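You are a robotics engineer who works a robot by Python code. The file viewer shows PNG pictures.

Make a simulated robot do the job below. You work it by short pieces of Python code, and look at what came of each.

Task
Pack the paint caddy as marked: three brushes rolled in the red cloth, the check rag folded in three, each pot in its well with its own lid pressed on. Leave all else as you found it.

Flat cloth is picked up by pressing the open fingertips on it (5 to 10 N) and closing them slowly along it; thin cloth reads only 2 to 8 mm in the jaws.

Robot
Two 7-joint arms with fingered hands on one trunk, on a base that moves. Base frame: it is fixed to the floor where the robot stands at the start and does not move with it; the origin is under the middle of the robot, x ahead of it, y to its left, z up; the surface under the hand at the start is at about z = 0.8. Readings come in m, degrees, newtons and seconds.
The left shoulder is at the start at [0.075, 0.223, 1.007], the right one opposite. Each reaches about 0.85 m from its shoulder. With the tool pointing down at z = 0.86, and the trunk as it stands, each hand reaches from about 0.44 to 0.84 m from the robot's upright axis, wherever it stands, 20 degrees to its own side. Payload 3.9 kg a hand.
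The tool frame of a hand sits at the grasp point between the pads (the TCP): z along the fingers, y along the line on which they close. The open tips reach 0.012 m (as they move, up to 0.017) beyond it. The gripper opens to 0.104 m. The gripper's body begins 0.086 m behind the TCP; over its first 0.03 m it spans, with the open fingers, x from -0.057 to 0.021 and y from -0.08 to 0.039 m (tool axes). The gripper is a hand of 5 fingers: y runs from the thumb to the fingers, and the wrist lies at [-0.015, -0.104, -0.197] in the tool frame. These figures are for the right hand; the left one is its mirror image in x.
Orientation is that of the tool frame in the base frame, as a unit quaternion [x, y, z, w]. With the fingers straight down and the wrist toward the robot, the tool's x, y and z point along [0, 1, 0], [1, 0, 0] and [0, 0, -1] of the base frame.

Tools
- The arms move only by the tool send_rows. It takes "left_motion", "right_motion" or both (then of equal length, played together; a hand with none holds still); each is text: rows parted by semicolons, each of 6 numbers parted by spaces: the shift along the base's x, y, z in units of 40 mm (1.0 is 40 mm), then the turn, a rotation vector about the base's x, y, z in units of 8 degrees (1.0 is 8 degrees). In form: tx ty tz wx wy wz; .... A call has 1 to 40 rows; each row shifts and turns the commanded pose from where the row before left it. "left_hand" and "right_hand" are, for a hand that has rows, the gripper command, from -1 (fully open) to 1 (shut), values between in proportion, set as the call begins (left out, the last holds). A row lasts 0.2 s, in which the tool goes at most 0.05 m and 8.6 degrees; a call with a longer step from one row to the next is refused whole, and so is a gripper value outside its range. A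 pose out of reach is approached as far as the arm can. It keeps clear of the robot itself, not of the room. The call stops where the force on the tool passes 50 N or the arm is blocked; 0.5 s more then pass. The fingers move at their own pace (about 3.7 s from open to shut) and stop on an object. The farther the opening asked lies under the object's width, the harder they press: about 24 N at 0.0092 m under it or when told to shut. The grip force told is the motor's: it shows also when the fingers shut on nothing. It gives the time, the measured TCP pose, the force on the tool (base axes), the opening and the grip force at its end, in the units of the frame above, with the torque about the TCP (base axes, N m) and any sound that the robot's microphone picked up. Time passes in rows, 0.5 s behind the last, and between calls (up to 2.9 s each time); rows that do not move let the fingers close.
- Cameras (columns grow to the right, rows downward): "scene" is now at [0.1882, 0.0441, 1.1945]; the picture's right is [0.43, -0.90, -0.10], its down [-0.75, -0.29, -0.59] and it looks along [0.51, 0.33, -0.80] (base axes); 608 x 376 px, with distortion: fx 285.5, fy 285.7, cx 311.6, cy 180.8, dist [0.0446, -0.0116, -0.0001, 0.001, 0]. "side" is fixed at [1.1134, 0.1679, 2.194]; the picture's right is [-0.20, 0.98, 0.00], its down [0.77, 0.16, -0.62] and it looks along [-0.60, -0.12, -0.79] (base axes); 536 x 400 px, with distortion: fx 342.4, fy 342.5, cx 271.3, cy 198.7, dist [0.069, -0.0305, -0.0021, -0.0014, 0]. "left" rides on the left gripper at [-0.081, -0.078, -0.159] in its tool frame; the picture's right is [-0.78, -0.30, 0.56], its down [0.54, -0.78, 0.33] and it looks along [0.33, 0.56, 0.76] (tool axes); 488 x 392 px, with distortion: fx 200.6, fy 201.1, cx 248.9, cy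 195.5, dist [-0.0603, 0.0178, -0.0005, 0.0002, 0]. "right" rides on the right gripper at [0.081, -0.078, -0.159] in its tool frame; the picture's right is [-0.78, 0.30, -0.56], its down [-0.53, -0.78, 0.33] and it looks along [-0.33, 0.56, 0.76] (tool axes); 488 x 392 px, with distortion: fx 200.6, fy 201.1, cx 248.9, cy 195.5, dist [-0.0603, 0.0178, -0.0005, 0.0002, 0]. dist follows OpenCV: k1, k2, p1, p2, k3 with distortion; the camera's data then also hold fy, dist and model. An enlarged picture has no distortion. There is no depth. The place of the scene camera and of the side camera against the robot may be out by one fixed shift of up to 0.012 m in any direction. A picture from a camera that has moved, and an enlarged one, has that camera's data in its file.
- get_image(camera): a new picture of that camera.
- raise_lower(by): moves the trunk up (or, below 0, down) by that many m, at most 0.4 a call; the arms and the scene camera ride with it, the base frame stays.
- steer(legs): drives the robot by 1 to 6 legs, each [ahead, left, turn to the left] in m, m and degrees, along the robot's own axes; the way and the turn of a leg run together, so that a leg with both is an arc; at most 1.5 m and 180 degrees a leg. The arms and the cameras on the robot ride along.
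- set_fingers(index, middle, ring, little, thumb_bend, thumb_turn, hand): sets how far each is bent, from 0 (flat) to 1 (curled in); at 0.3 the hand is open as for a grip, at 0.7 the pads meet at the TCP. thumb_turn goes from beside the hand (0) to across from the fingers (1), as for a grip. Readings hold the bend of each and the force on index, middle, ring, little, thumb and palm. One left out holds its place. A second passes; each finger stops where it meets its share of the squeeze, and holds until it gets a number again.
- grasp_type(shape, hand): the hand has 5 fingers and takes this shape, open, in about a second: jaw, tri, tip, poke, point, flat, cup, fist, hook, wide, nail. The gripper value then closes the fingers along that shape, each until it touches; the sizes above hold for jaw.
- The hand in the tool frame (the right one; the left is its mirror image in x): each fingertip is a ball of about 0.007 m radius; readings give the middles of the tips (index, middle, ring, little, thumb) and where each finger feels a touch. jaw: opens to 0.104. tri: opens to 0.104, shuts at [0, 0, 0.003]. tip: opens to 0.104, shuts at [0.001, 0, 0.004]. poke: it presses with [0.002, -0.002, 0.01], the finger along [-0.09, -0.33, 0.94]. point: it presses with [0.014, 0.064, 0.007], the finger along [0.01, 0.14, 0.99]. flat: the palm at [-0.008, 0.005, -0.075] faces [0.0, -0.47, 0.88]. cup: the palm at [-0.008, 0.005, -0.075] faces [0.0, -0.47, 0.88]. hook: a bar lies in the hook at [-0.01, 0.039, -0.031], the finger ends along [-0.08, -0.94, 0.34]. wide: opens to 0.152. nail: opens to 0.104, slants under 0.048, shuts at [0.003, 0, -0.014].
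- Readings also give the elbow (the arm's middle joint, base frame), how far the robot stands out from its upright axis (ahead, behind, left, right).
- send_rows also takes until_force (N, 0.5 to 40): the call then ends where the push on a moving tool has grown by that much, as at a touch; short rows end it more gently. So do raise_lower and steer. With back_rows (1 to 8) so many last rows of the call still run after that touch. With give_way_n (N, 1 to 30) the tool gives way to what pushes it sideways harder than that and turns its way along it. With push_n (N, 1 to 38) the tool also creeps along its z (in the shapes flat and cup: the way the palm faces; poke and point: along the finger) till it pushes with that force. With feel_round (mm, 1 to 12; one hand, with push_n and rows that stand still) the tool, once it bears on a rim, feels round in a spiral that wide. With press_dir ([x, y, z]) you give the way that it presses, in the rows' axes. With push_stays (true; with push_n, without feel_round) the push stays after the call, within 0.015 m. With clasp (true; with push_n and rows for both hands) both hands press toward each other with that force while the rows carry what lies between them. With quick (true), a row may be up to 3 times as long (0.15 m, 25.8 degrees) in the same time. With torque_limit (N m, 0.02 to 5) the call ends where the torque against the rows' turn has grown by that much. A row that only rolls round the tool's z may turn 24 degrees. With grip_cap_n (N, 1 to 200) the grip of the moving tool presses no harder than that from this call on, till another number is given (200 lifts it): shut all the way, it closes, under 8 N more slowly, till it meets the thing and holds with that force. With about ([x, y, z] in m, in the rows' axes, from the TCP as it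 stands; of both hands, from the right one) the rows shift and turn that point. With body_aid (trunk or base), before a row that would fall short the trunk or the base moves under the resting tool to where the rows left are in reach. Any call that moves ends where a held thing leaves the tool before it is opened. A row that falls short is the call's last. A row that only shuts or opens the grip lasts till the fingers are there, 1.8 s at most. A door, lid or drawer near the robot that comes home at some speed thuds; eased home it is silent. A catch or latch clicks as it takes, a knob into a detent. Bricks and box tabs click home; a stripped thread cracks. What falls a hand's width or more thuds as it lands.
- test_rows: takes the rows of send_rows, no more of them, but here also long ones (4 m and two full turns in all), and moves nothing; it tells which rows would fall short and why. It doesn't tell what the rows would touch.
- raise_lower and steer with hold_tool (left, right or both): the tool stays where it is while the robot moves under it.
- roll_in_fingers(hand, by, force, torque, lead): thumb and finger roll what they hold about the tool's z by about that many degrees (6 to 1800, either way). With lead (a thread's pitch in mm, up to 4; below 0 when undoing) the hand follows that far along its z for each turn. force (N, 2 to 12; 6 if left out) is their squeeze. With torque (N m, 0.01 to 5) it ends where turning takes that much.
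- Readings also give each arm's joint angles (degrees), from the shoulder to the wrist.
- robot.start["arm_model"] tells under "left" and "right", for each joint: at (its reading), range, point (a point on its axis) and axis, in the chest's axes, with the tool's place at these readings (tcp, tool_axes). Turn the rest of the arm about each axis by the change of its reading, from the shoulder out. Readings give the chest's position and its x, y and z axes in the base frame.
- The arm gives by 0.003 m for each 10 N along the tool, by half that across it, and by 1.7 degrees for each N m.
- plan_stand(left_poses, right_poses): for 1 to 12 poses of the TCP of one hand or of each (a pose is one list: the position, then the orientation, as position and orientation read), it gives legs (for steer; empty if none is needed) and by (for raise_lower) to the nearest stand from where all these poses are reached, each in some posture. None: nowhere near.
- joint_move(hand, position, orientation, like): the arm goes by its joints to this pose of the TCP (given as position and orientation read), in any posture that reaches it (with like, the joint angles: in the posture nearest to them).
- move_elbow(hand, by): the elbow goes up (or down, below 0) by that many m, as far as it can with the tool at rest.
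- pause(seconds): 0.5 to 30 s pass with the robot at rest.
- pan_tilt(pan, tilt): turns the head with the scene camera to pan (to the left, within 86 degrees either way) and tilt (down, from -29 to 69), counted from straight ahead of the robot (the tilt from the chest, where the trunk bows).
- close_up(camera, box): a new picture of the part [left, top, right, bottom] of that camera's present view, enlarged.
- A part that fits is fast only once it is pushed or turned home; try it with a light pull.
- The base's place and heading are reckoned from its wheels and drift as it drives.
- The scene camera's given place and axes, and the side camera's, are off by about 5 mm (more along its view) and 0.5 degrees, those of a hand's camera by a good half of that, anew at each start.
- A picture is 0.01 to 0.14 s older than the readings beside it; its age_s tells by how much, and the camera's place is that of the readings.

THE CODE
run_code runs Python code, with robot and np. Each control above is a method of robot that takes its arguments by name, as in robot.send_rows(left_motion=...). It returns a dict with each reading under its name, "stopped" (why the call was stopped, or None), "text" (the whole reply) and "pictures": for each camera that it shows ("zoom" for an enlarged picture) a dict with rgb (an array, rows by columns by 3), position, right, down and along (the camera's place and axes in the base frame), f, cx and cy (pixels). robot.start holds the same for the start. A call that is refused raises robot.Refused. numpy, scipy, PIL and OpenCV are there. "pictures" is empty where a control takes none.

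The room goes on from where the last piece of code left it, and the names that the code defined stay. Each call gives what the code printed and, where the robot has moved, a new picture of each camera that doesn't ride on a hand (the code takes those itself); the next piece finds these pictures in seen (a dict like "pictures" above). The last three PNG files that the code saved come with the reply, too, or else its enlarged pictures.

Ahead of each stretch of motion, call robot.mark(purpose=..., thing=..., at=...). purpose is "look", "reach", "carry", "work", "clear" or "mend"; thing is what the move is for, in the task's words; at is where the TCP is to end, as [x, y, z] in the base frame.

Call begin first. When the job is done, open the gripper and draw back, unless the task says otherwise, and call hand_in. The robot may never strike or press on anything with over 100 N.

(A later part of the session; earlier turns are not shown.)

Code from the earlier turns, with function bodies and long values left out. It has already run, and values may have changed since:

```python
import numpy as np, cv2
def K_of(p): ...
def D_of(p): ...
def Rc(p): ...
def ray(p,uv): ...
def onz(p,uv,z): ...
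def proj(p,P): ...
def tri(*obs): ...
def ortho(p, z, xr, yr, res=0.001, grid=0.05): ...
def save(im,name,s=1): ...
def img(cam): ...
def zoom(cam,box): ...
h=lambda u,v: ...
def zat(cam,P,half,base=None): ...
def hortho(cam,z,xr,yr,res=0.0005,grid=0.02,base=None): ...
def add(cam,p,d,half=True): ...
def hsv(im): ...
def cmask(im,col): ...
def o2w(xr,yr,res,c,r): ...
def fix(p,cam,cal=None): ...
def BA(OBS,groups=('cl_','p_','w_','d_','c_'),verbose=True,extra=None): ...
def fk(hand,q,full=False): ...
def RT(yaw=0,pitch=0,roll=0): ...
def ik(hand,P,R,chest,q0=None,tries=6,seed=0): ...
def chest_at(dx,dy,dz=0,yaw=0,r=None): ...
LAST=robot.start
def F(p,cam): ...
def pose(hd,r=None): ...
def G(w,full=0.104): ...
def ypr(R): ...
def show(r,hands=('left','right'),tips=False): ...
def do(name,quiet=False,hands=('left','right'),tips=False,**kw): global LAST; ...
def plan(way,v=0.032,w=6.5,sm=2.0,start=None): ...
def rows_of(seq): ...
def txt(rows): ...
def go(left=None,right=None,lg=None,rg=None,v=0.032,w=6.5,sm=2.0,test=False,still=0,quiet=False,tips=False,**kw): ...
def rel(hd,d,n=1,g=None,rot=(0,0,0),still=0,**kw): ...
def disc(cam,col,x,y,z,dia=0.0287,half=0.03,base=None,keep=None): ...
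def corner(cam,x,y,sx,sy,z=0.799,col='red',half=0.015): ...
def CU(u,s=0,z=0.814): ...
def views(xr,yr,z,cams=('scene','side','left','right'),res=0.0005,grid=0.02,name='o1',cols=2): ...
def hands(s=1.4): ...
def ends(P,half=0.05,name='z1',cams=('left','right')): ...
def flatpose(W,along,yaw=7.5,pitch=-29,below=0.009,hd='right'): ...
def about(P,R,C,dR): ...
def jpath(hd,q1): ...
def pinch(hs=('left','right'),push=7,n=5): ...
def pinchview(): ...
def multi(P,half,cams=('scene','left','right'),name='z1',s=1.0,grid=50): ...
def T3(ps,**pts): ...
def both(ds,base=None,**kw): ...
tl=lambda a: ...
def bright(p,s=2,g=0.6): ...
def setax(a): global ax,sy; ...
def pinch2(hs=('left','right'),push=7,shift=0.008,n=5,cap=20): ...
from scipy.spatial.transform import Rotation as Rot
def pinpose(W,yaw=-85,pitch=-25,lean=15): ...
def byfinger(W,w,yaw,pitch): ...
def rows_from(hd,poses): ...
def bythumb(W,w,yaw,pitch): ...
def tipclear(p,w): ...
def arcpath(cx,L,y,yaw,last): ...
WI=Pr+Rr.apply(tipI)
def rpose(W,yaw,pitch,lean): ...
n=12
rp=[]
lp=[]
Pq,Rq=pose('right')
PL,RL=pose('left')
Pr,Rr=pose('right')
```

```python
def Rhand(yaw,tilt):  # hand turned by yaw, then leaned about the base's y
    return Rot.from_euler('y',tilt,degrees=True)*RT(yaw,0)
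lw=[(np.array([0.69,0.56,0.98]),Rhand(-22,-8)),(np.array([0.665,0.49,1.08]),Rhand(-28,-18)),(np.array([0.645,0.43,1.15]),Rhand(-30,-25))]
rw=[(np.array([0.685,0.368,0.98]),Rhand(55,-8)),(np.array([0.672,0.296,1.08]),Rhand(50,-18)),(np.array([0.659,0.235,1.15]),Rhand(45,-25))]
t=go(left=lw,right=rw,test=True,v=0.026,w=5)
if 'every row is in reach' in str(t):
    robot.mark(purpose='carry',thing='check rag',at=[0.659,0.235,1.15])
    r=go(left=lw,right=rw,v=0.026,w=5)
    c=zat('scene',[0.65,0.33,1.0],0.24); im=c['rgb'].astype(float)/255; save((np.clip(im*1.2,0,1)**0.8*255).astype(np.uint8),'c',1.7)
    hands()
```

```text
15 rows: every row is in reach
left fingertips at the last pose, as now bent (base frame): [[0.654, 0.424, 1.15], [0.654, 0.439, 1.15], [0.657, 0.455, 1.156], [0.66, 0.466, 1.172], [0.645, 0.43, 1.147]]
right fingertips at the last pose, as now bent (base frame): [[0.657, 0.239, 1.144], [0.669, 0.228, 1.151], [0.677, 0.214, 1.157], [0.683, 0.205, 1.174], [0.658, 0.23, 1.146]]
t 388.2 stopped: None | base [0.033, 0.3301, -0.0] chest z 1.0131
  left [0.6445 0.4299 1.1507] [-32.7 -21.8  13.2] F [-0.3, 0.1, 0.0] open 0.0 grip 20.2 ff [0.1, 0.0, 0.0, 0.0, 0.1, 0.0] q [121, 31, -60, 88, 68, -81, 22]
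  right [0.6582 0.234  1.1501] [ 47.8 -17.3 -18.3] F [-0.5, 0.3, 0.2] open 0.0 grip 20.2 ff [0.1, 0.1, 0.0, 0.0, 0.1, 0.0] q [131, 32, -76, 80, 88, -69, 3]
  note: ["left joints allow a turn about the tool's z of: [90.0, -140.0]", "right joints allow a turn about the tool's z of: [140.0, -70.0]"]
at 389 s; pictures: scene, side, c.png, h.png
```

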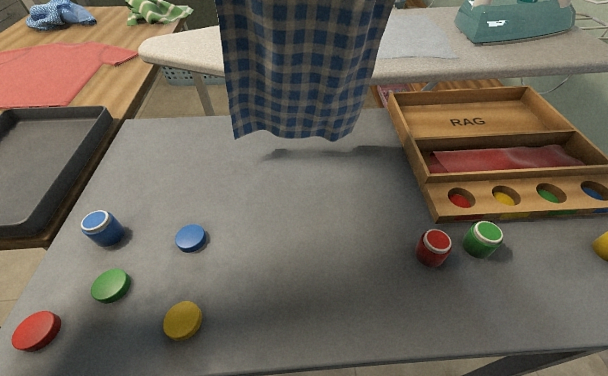

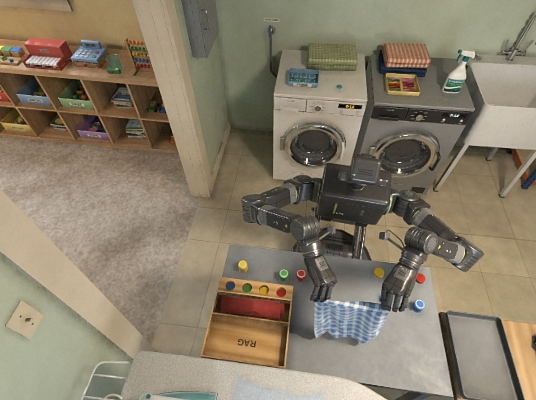

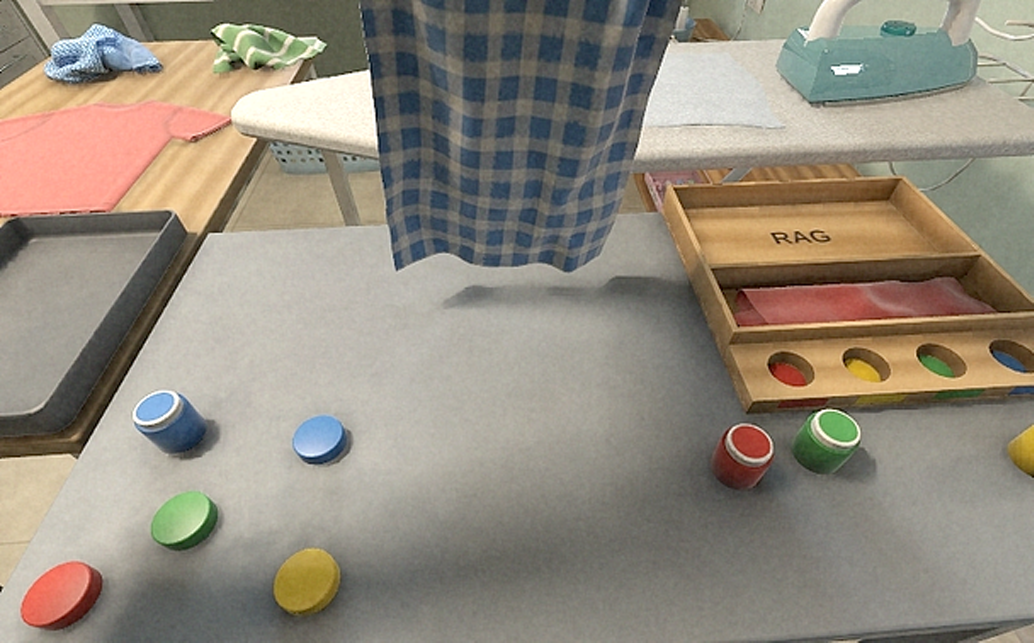

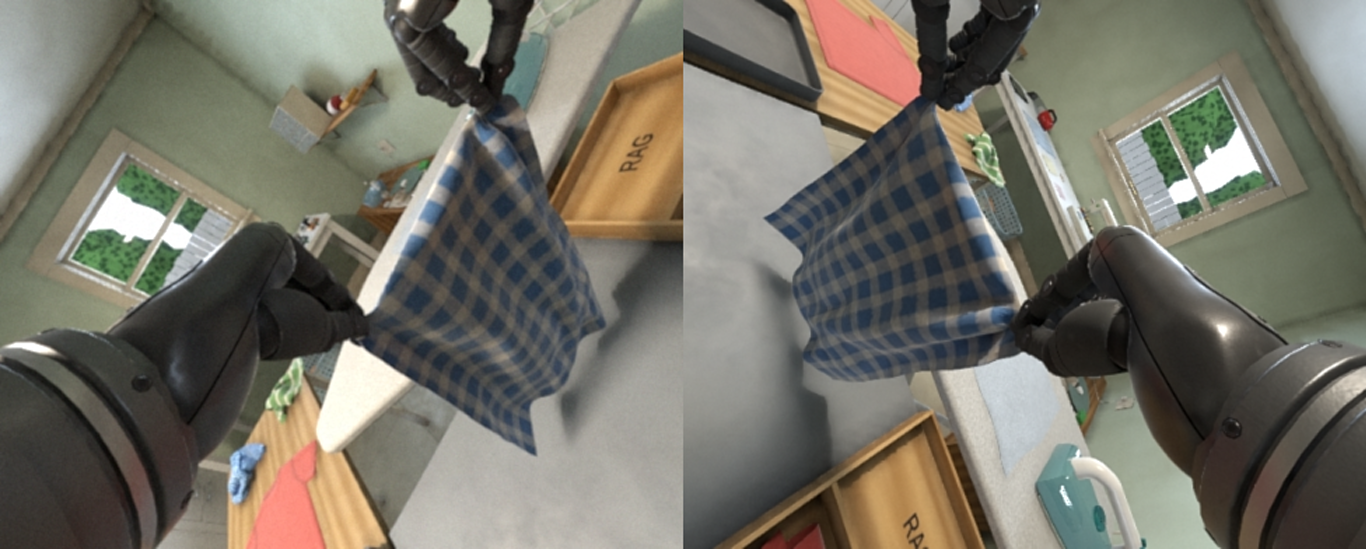

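```python
import cv2
def vplane(p,cam,x0,yr,zr,res=0.0007,grid=0.02,slope=0.0):
    q=F(p,cam)
    ys=np.arange(yr[1],yr[0],-res); zs=np.arange(zr[1],zr[0],-res)
    Y,Zz=np.meshgrid(ys,zs); X=x0+slope*(Y-np.mean(yr))
    uv=np.array(proj(q,np.stack([X,Y,Zz],-1).reshape(-1,3))).reshape(-1,2)
    im=cv2.remap(p['rgb'],uv[:,0].reshape(Y.shape).astype(np.float32),uv[:,1].reshape(Y.shape).astype(np.float32),cv2.INTER_CUBIC)
    im=(np.clip(im/255*1.25,0,1)**0.75*255).astype(np.uint8).copy()
    for y in np.arange(np.ceil(yr[0]/grid)*grid,yr[1],grid):
        c=int((yr[1]-y)/res); cv2.line(im,(c,0),(c,im.shape[0]),(200,200,200),1) if abs(round(y/grid))%2==0 else None
        if abs(round(y/grid))%2==0: cv2.putText(im,f'{y:.2f}',(c+2,12),0,0.4,(0,255,255),1)
    for z in np.arange(np.ceil(zr[0]/grid)*grid,zr[1],grid):
        c=int((zr[1]-z)/res); cv2.line(im,(0,c),(im.shape[1],c),(200,200,200),1); cv2.putText(im,f'{z:.2f}',(0,c-2),0,0.4,(255,255,0),1)
    return im
try:
    print(np.array(proj(F(img('left'),'left'),np.array([[0.65,0.3,1.0],[0.65,0.3,0.9]]))))
    ims=[vplane(img(c),c,0.657,(0.18,0.50),(0.79,1.17),slope=-0.07) for c in ('scene','left','right')]
    save(np.hstack(ims),'v',1)
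except Exception as e:
    import traceback; traceback.print_exc()
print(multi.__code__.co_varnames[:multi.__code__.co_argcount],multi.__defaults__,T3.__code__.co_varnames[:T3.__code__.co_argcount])
```

```text
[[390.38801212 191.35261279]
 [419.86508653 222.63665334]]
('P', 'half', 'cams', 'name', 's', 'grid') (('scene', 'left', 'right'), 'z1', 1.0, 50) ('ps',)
at 389 s; pictures: v.png
```

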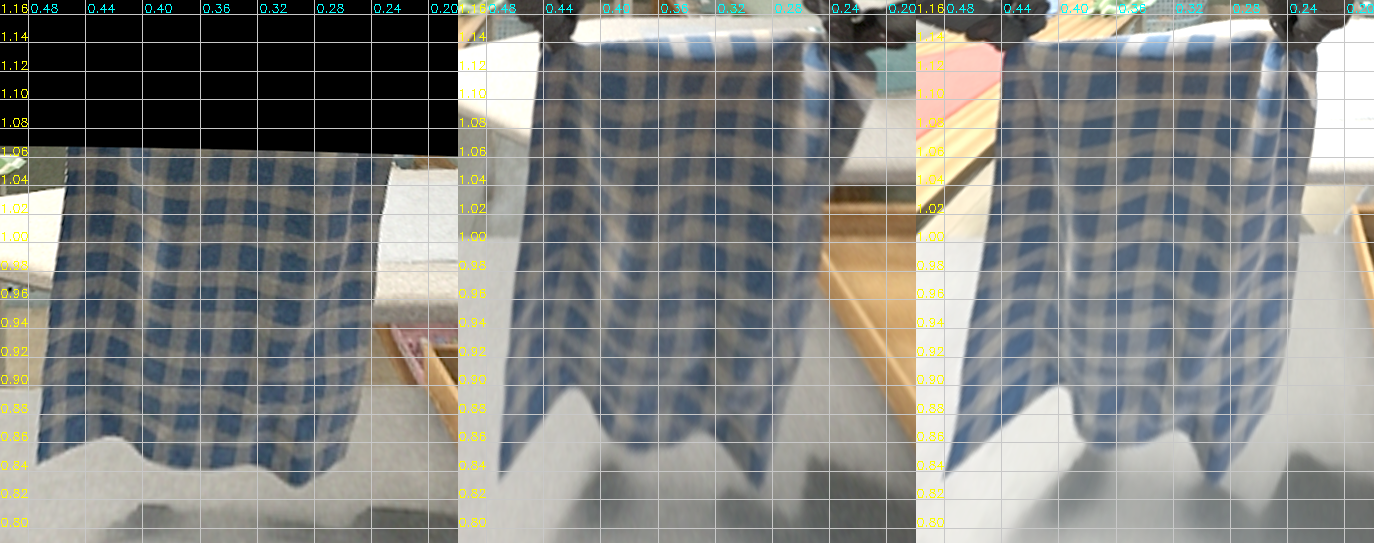

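```python
robot.mark(purpose='carry',thing='check rag',at=[0.685,-0.09,1.165])
PL,RL=pose('left'); Pr,Rr=pose('right')
r=go(left=[(PL+[0.012,-0.03,0.022],RL)],right=[(Pr+[0.012,-0.03,0.022],Rhand(40,-25))],v=0.016,quiet=True)
r=do('steer',legs=[[0.0,-0.20,0]])
views((0.48,0.88),(-0.22,0.22),0.837,cams=('scene','side'),res=0.0006,name='o1',cols=2)
```

```text
t 392.9 stopped: None | base [0.0268, 0.1316, 0.0] chest z 1.013
  left [0.6571 0.2001 1.1727] [-32.8 -21.6  13.2] F [-0.2, 0.2, -0.4] open 0.0 grip 20.0 ff [0.0, 0.1, 0.0, 0.0, 0.1, 0.0] q [124, 24, -61, 80, 67, -82, 20]
  right [0.6704 0.005  1.1712] [ 42.3 -18.6 -16.6] F [-0.3, 0.3, 0.2] open 0.0 grip 20.2 ff [0.1, 0.1, 0.0, 0.0, 0.0, 0.0] q [132, 33, -76, 75, 87, -70, 3]
at 394 s; pictures: scene, side, o1.png
```

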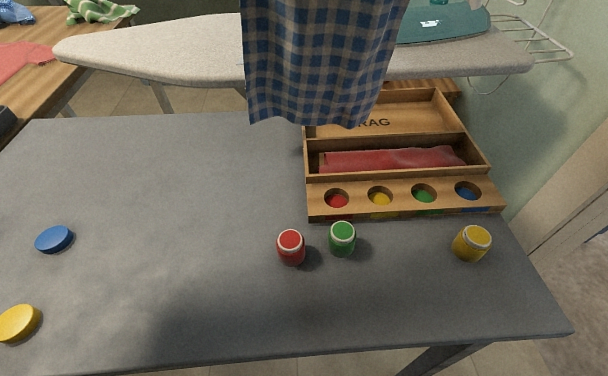

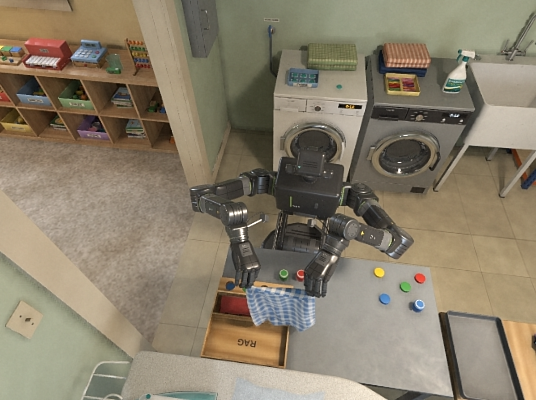

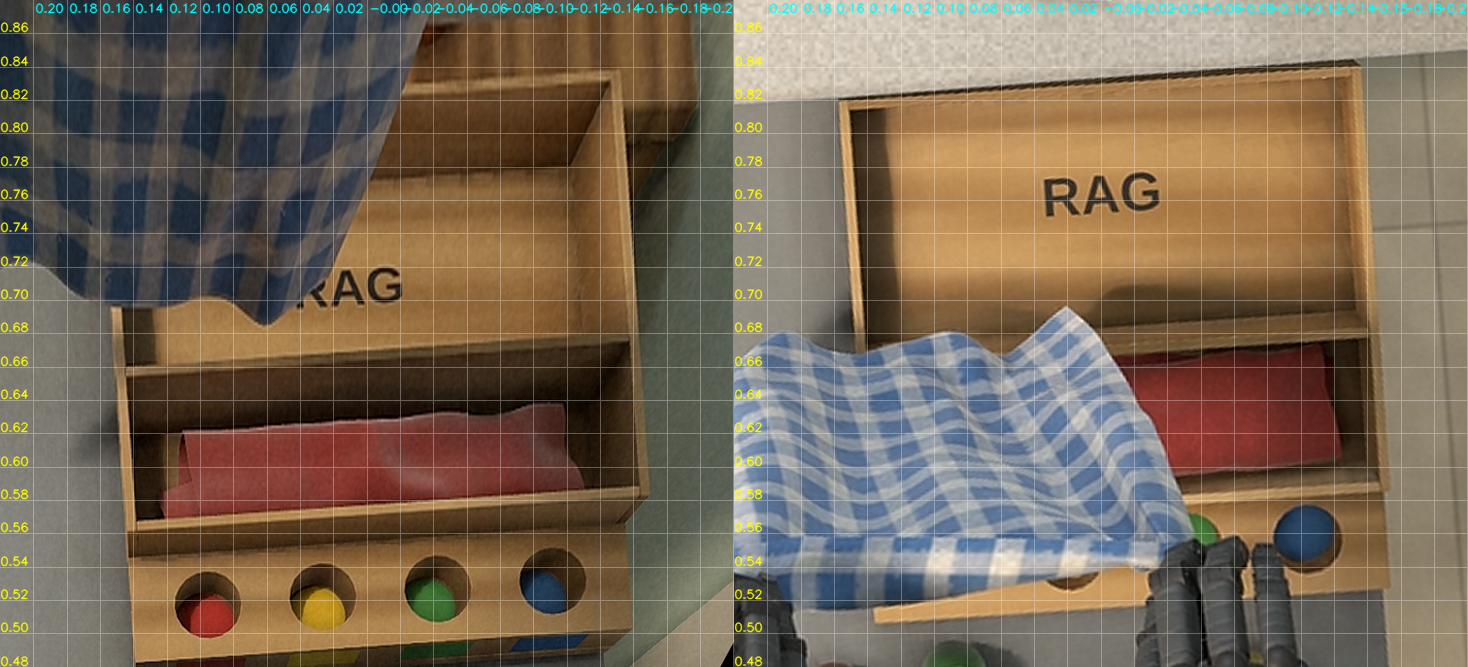

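```python
print(pose('left')[0],pose('right')[0])
```

```text
[0.6571 0.2001 1.1727] [0.6704 0.005  1.1712]
at 394 s; pictures: none, as the robot has not moved
```

```python
ps=img('scene'); pd=img('side')
save(ps['rgb'],'a',1.8)
z=zoom('side',[150,150,330,330]); save(z['rgb'],'b')
hands()
print(LAST['text'])
```

```text
time_s: 392.9
left_position: [0.6571, 0.2001, 1.1727]
left_orientation: [0.846, 0.486, 0.188, 0.109]
left_contact_force: [-0.2, 0.2, -0.4]
left_wrist_torque: [-0.09, -0.04, -0.04]
left_opening: 0.0
left_grasp_force: 20.0
left_shape: jaw
left_bend: [0.65, 0.71, 0.72, 0.72, 0.7, 1.0]
left_finger forces: [0.0, 0.1, 0.0, 0.0, 0.1, 0.0]
left_fingertips: [[-0.0004, 0.009, 0.0048], [0.0128, 0.0021, 0.0035], [0.0274, -0.0003, -0.0002], [0.0429, 0.0018, -0.0126], [-0.001, -0.0026, 0.0042]]
left_joint angles: [124.2, 24.2, -60.7, 80.3, 67.1, -81.5, 20.5]
left_elbow: [0.387, 0.473, 1.123]
right_position: [0.6704, 0.005, 1.1712]
right_orientation: [0.416, 0.884, 0.089, 0.195]
right_contact_force: [-0.3, 0.3, 0.2]
right_wrist_torque: [-0.01, 0.01, -0.02]
right_opening: 0.0
right_grasp_force: 20.2
right_shape: jaw
right_bend: [0.71, 0.71, 0.72, 0.72, 0.7, 1.0]
right_finger forces: [0.1, 0.1, 0.0, 0.0, 0.0, 0.0]
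right_fingertips: [[0.0065, 0.0011, 0.0046], [-0.0112, 0.0018, 0.0031], [-0.0282, -0.0004, 0.0007], [-0.0434, 0.0025, -0.0117], [-0.001, -0.0057, 0.0031]]
right_joint angles: [132.5, 32.8, -75.5, 75.4, 86.9, -70.3, 3.2]
right_elbow: [0.352, -0.253, 1.148]
trunk travel left (down, up): [-0.135, 0.256]
robot x, y, heading: [0.0268, 0.1316, 0.0]
stands out: [0.68, 0.44, 0.42, 0.46]
chest position: [0.0689, 0.1304, 1.013]
chest axes: [[0.9722, -0.0003, -0.234], [0.0006, 1.0, 0.0011], [0.234, -0.0012, 0.9722]]
head pan, tilt: [-0.1, 35.0]
at 395 s; pictures: a.png, b.png, h.png
```

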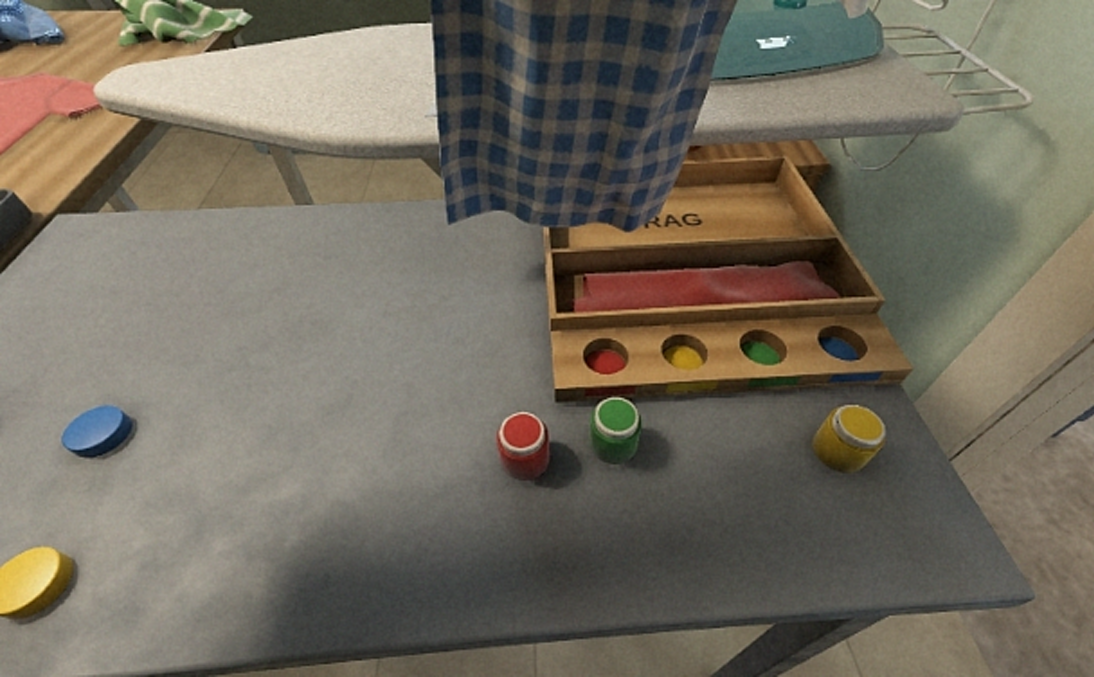

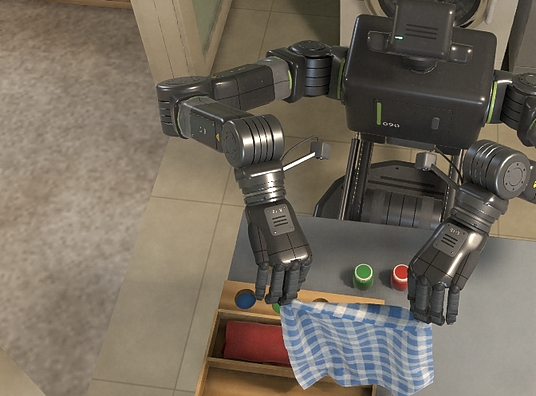

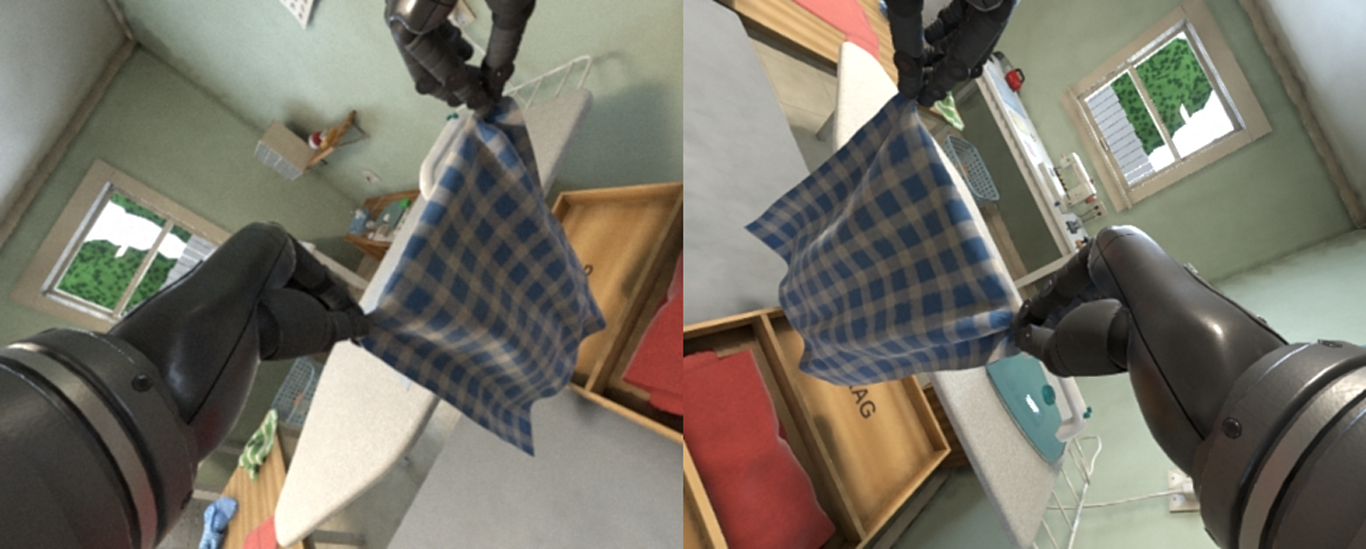

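```python
pl=img('left'); pr=img('right'); ps=img('scene')
save(np.hstack([pl['rgb'][150:350,230:460],pr['rgb'][120:320,30:260]]),'h',3)
```

```text
at 395 s; pictures: h.png
```

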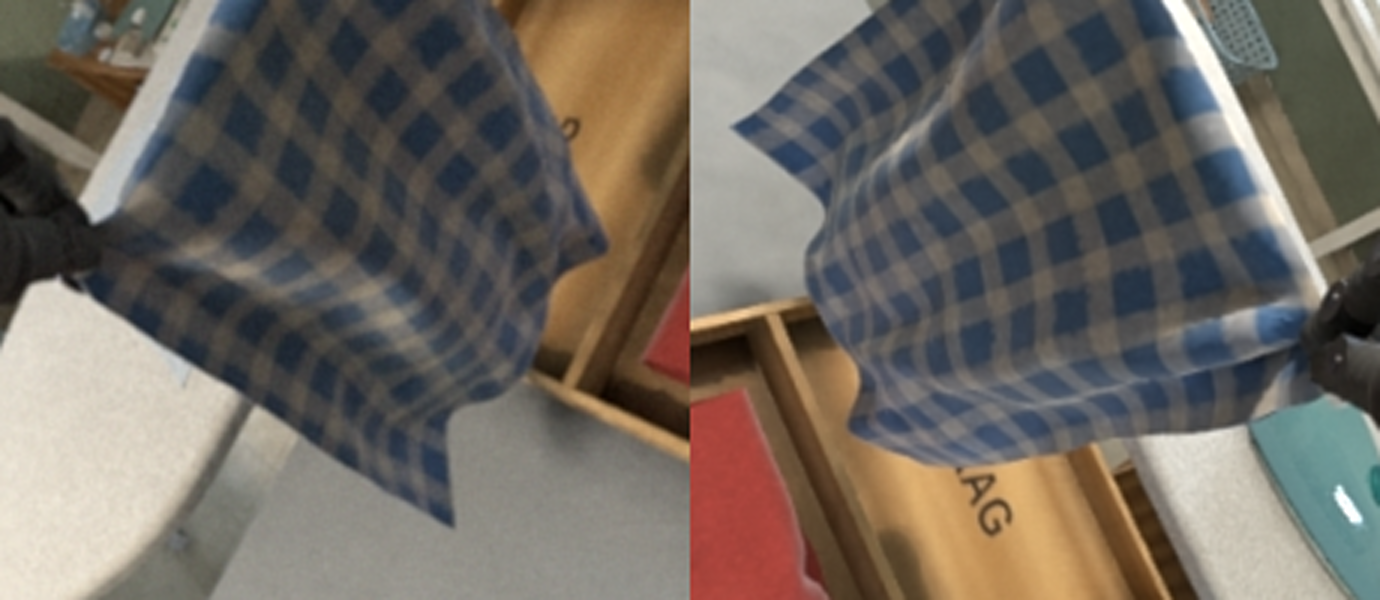

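```python
PL=F(pl,'left');PR=F(pr,'right');PS=F(ps,'scene')
print('BL',tri((PL,(230+453/3,150+526/3)),(PR,(30+(732-690)/3,120+127/3)),(PS,(448/1.8,224/1.8))))
print('BR crest',tri((PL,(230+607/3,150+250/3)),(PR,(30+(850-690)/3,120+432/3)),(PS,(633/1.8,232/1.8))))
# hem from the left cam at several heights, seen in the others
hem=[(453,526),(447,470),(450,410),(490,400),(528,378),(545,330),(553,280),(607,250)]
for z in (0.86,0.87,0.88):
    Pw=np.array([onz(PL,np.array([230+u/3,150+v/3]),z) for u,v in hem])
    print(z); print(np.c_[Pw[:,:2],(proj(PR,Pw)-[30,120])*3+[690,0],proj(PS,Pw)*1.8].round(3))
z=zoom('scene',[235,60,405,150]); save(z['rgb'],'a',2)
```

```text
BL (array([0.6547, 0.2443, 0.8737]), [0.0019, 0.0009, 0.0015])
BR crest (array([0.6718, 0.0611, 0.8495]), [0.0015, 0.0013, 0.0025])
0.86
[[6.60000e-01 2.45000e-01 7.34259e+02 1.39094e+02 4.51981e+02 2.31350e+02]
 [6.77000e-01 2.22000e-01 7.82542e+02 1.74210e+02 4.76525e+02 2.20926e+02]
 [6.93000e-01 1.91000e-01 8.28011e+02 2.17679e+02 5.06699e+02 2.11791e+02]
 [6.78000e-01 1.73000e-01 8.07410e+02 2.47221e+02 5.22978e+02 2.20647e+02]
 [6.67000e-01 1.51000e-01 7.97665e+02 2.84548e+02 5.44017e+02 2.26815e+02]
 [6.73000e-01 1.22000e-01 8.24081e+02 3.29349e+02 5.72294e+02 2.23583e+02]
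 [6.82000e-01 9.30000e-02 8.59157e+02 3.71234e+02 5.99920e+02 2.17692e+02]
 [6.67000e-01 6.50000e-02 8.44493e+02 4.25927e+02 6.27837e+02 2.26818e+02]]
0.87
[[6.56000e-01 2.43000e-01 7.31703e+02 1.33254e+02 4.51522e+02 2.25895e+02]
 [6.73000e-01 2.21000e-01 7.80078e+02 1.68558e+02 4.75963e+02 2.15634e+02]
 [6.88000e-01 1.91000e-01 8.25590e+02 2.12162e+02 5.06012e+02 2.06639e+02]
 [6.73000e-01 1.73000e-01 8.04870e+02 2.41458e+02 5.22205e+02 2.15363e+02]
 [6.63000e-01 1.52000e-01 7.95019e+02 2.78584e+02 5.43138e+02 2.21436e+02]
 [6.68000e-01 1.23000e-01 8.21413e+02 3.23400e+02 5.71289e+02 2.18253e+02]
 [6.78000e-01 9.50000e-02 8.56493e+02 3.65373e+02 5.98801e+02 2.12449e+02]
 [6.63000e-01 6.80000e-02 8.41673e+02 4.19787e+02 6.26565e+02 2.21432e+02]]
0.88
[[6.52000e-01 2.41000e-01 7.29018e+02 1.27121e+02 4.51042e+02 2.20216e+02]
 [6.68000e-01 2.19000e-01 7.77490e+02 1.62623e+02 4.75376e+02 2.10123e+02]
 [6.83000e-01 1.91000e-01 8.23049e+02 2.06368e+02 5.05296e+02 2.01273e+02]
 [6.69000e-01 1.73000e-01 8.02206e+02 2.35405e+02 5.21399e+02 2.09859e+02]
 [6.59000e-01 1.52000e-01 7.92244e+02 2.72320e+02 5.42221e+02 2.15835e+02]
 [6.64000e-01 1.25000e-01 8.18615e+02 3.17149e+02 5.70244e+02 2.12702e+02]
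 [6.73000e-01 9.70000e-02 8.53700e+02 3.59214e+02 5.97636e+02 2.06989e+02]
 [6.58000e-01 7.10000e-02 8.38714e+02 4.13335e+02 6.25241e+02 2.15823e+02]]
at 395 s; pictures: a.png
```

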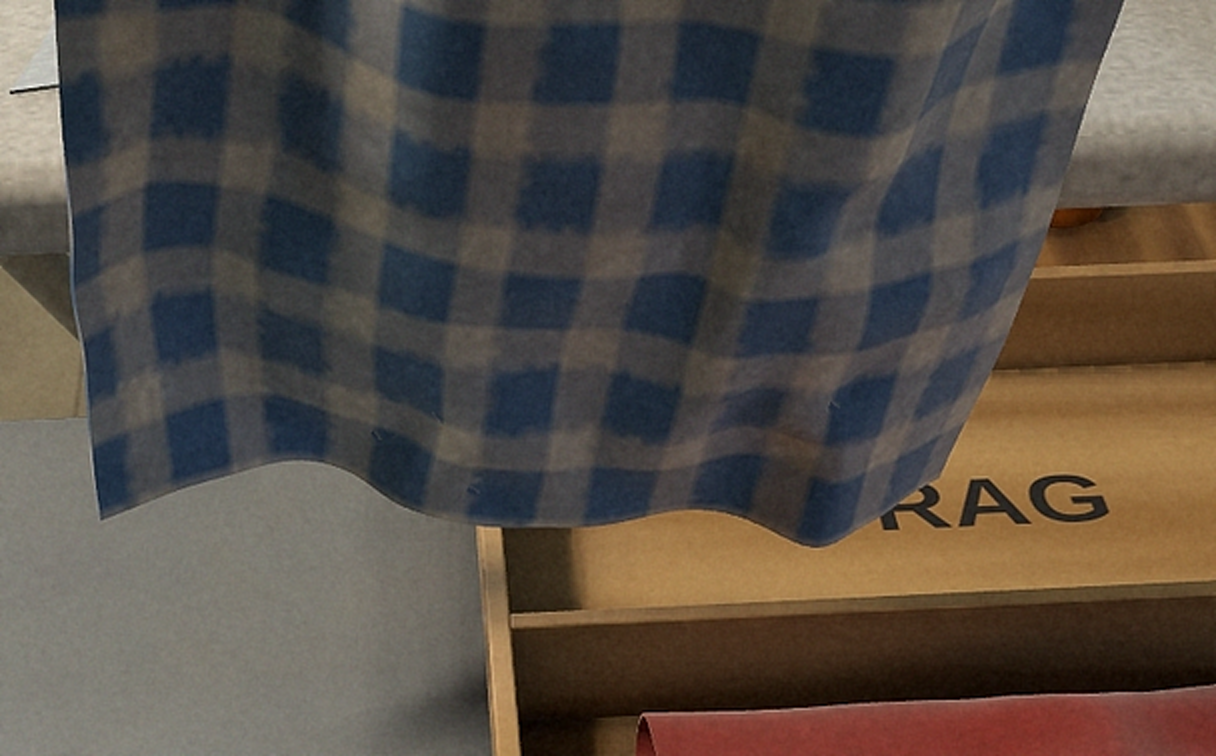

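```python
RL=Rhand(-30,-25); RR=Rhand(40,-25)
PLt=[0.6745,0.110,1.158]; PRt=[0.688,-0.0845,1.177]
t=go(left=[(PLt,RL),([0.78,0.117,1.02],RL),([0.66,0.11,0.92],RL),([0.75,0.115,0.84],Rhand(-30,-10))],right=[(PRt,RR),([0.795,-0.078,1.04],RR),([0.675,-0.085,0.94],RR),([0.778,-0.078,0.84],Rhand(25,-10))],test=True)
robot.mark(purpose='carry',thing='check rag',at=PRt)
if 'every row is in reach' in str(t):
    go(left=[(PLt,RL)],right=[(PRt,RR)],v=0.016,sm=3,still=3)
    hands()
    z=zoom('scene',[270,50,480,170]); save(z['rgb'],'a',2)
    z=zoom('side',[150,230,330,380]); save(z['rgb'],'b',2)
```

```text
20 rows: every row is in reach
left fingertips at the last pose, as now bent (base frame): [[0.758, 0.111, 0.836], [0.758, 0.126, 0.838], [0.763, 0.141, 0.842], [0.771, 0.153, 0.857], [0.748, 0.117, 0.836]]
right fingertips at the last pose, as now bent (base frame): [[0.777, -0.071, 0.836], [0.785, -0.086, 0.839], [0.79, -0.102, 0.841], [0.796, -0.115, 0.856], [0.775, -0.08, 0.837]]
t 398.6 stopped: None | base [0.0268, 0.1315, 0.0] chest z 1.013
  left [0.6742 0.1107 1.1585] [-32.8 -21.6  13.2] F [-0.4, -0.1, 0.0] open 0.0 grip 20.0 ff [0.0, 0.0, 0.0, 0.0, 0.1, 0.0] q [124, 11, -63, 72, 61, -79, 25]
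  right [ 0.6877 -0.0838  1.1772] [ 43.  -19.  -16.9] F [-0.5, 0.7, 0.2] open 0.0 grip 20.1 ff [0.0, 0.0, 0.1, 0.1, 0.0, 0.1] q [130, 39, -71, 68, 91, -72, -11]
  note: ["left joints allow a turn about the tool's z of: [60.0, -80.0]", "right joints allow a turn about the tool's z of: [140.0, -40.0]"]
at 399 s; pictures: scene, side, h.png, a.png, b.png
```

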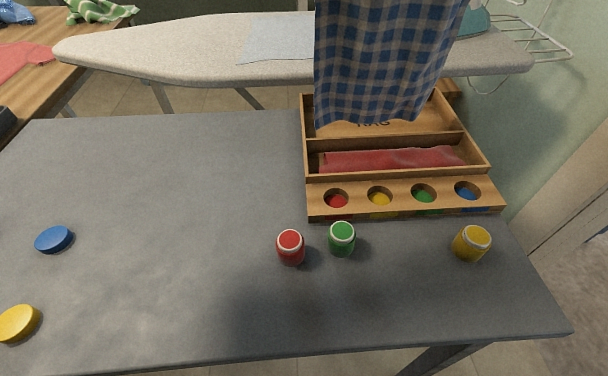

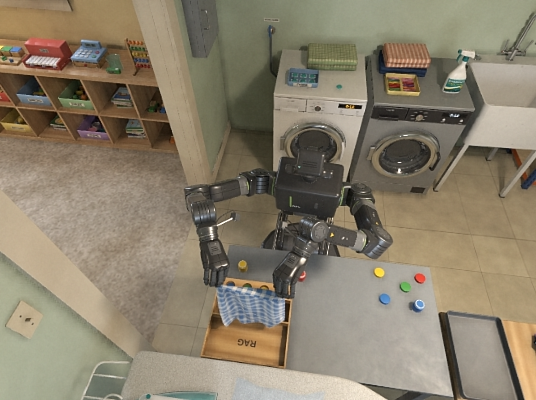

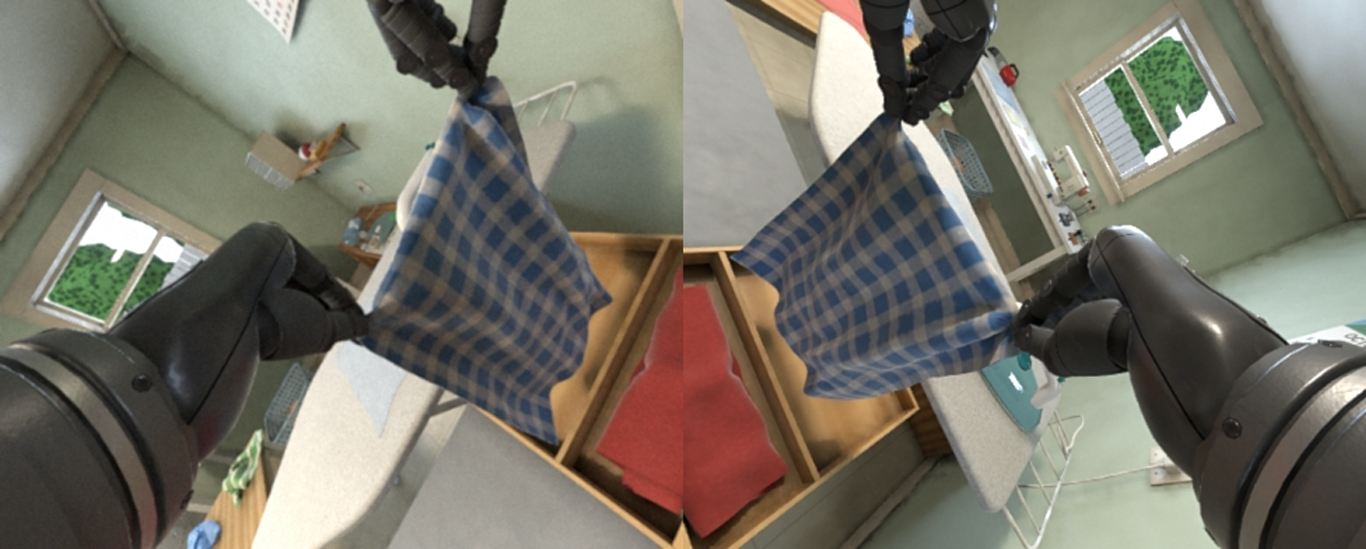

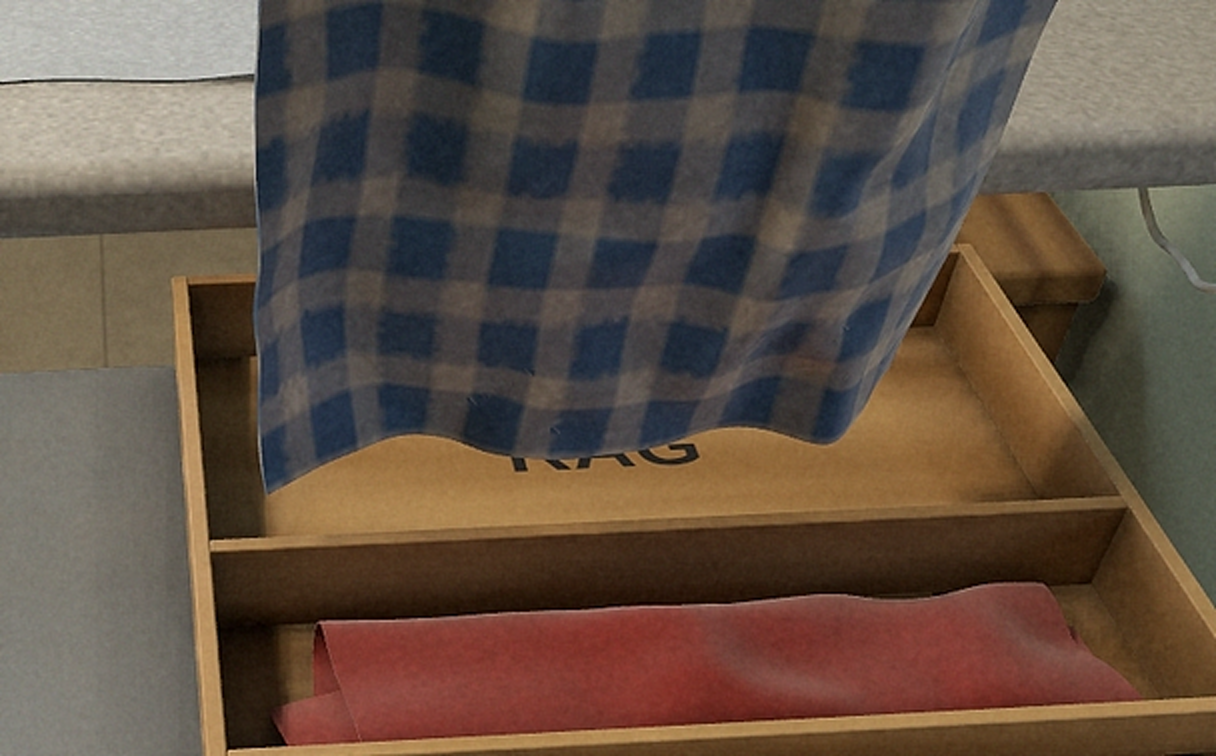

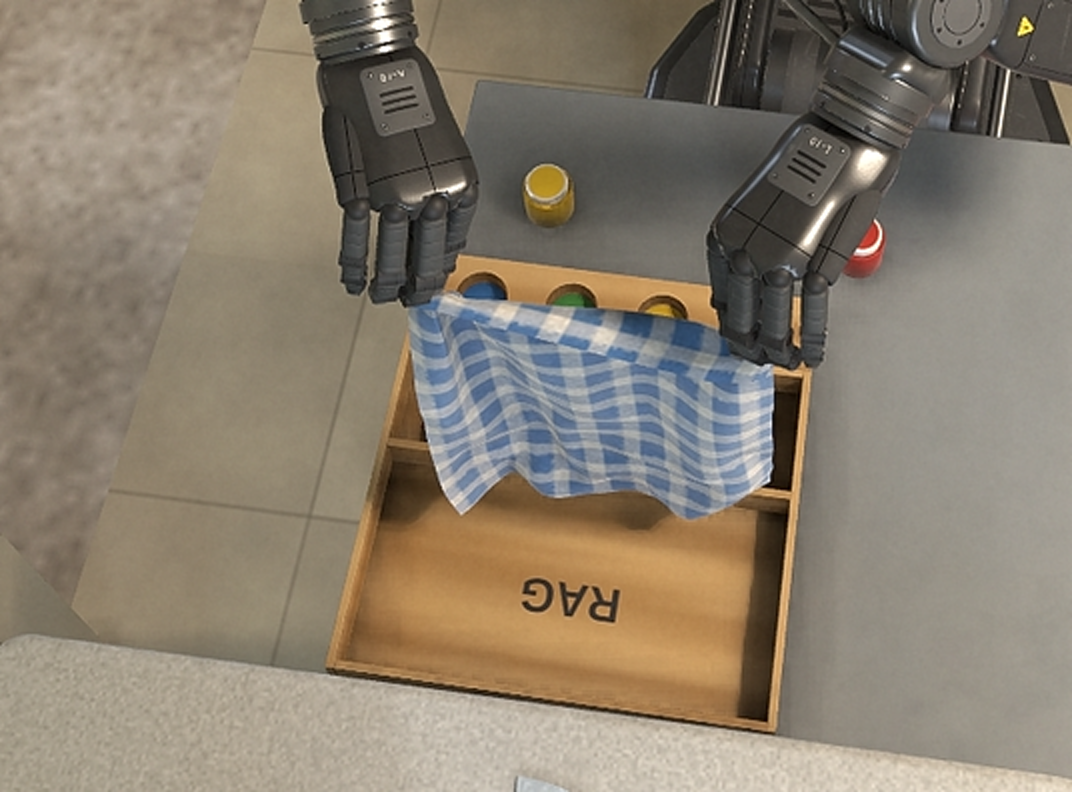

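```python
zs=F(zoom('scene',[270,50,480,170]),'scene'); zd=F(zoom('side',[150,230,330,380]),'side')
PL=F(img('left'),'left');PR=F(img('right'),'right')
print('BL',tri((zs,(268/2,493/2)),(PL,(559/1.4,446/1.4)),(PR,((731-683)/1.4,258/1.4))))
print('BL side',tri((zs,(268/2,493/2)),(zd,(771/2,478/2))))
print('crest R',tri((zs,(828/2,444/2)),(PL,(612/1.4,301/1.4)),(PR,((808-683)/1.4,396/1.4))))
for n,uv in dict(BL=(771,478),c1=(690,519),t1=(640,490),c2=(570,498),t2=(520,469),BR=(460,515)).items():
    print(n,onz(zd,np.array(uv)/2,0.853).round(4))
for n,uv in dict(divL=(790,497),divR=(388,447),farL=(775,733),farR=(328,671),farLin=(768,724),farRin=(338,665)).items():
    print(n,onz(zd,np.array(uv)/2,0.837).round(4))
for n,uv in dict(divL=(210,541),divR=(1120,497),farL=(173,278),farLin=(187,281),farR=(968,243)).items():
    print(n,onz(zs,np.array(uv)/2,0.837).round(4))
```

```text
BL (array([0.6593, 0.1258, 0.8559]), [0.0002, 0.0014, 0.0013])
BL side (array([0.658 , 0.1255, 0.857 ]), [0.0002, 0.0002])
crest R (array([ 0.6932, -0.0598,  0.8475]), [0.001, 0.0026, 0.0017])
BL [0.6567 0.1251 0.853 ]
c1 [0.6972 0.0733 0.853 ]
t1 [0.6842 0.0336 0.853 ]
c2 [ 0.6999 -0.0147  0.853 ]
t2 [ 0.6869 -0.0555  0.853 ]
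BR [ 0.7275 -0.0892  0.853 ]
divL [0.6621 0.1407 0.837 ]
divR [ 0.6856 -0.1587  0.837 ]
farL [0.8204 0.1578 0.837 ]
farR [ 0.8435 -0.1521  0.837 ]
farLin [0.8158 0.1521 0.837 ]
farRin [ 0.8384 -0.1465  0.837 ]
divL [0.6588 0.1443 0.837 ]
divR [ 0.6798 -0.1562  0.837 ]
farL [0.8142 0.1607 0.837 ]
farLin [0.8121 0.1552 0.837 ]
farR [ 0.8375 -0.1511  0.837 ]
at 399 s; pictures: 1062_zoom.png, 1063_zoom.png
```

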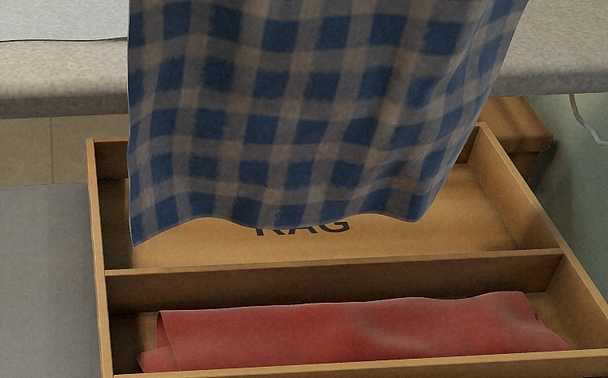

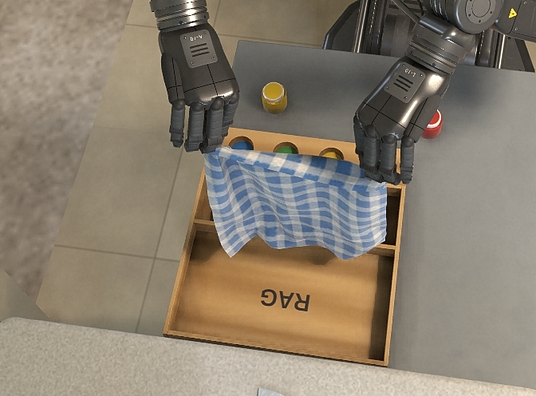

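```python
L0=np.array([0.6745,0.1107,1.156]); R0=np.array([0.688,-0.0838,1.178])
def zz(dx,dz,dy=0.0,dl=(0,0,0),dr=(0,0,0)):
    d=np.array([dx,dy+dx*0.07,dz]); return L0+d+np.array(dl),R0+d+np.array(dr)
def lay(pts,v=0.012,sm=1.5,RLs=None,RRs=None,**kw):
    Ls=[(p[0],(RLs[i] if RLs else None)) for i,p in enumerate(pts)]; Rs=[(p[1],(RRs[i] if RRs else None)) for i,p in enumerate(pts)]
    return go(left=Ls,right=Rs,v=v,sm=sm,still=1,**kw)
def look():
    hands()
    z=zoom('scene',[280,60,480,170]); save(z['rgb'],'a',2)
    z=zoom('side',[180,270,310,380]); save(z['rgb'],'b',2)
robot.mark(purpose='work',thing='check rag: fold in three',at=list(zz(0.07,-0.095)[1]))
lay([zz(0.006,-0.018,-0.006,dr=(-0.006,0,0)),zz(0.002,-0.043,-0.008,dr=(-0.008,0,0)),zz(0.035,-0.056,-0.008,dr=(-0.004,0,0)),zz(0.07,-0.092,-0.008)])
look()
```

```text
t 402.2 stopped: None | base [0.0268, 0.1315, 0.0] chest z 1.0141
  left [0.7445 0.1085 1.064 ] [-32.8 -21.6  13.2] F [-0.3, 0.0, 0.5] open 0.0 grip 20.6 ff [0.1, 0.0, 0.0, 0.1, 0.0, 0.1] q [114, 11, -68, 66, 56, -67, 22]
  right [ 0.7581 -0.0874  1.0862] [ 43.  -19.  -16.9] F [-0.6, 0.8, 0.3] open 0.0 grip 20.1 ff [0.1, 0.1, 0.0, 0.0, 0.1, 0.1] q [120, 37, -74, 63, 90, -61, -18]
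  note: ["left joints allow a turn about the tool's z of: [50.0, -80.0]", "right joints allow a turn about the tool's z of: [130.0, -40.0]"]
at 403 s; pictures: scene, side, h.png, a.png, b.png
```

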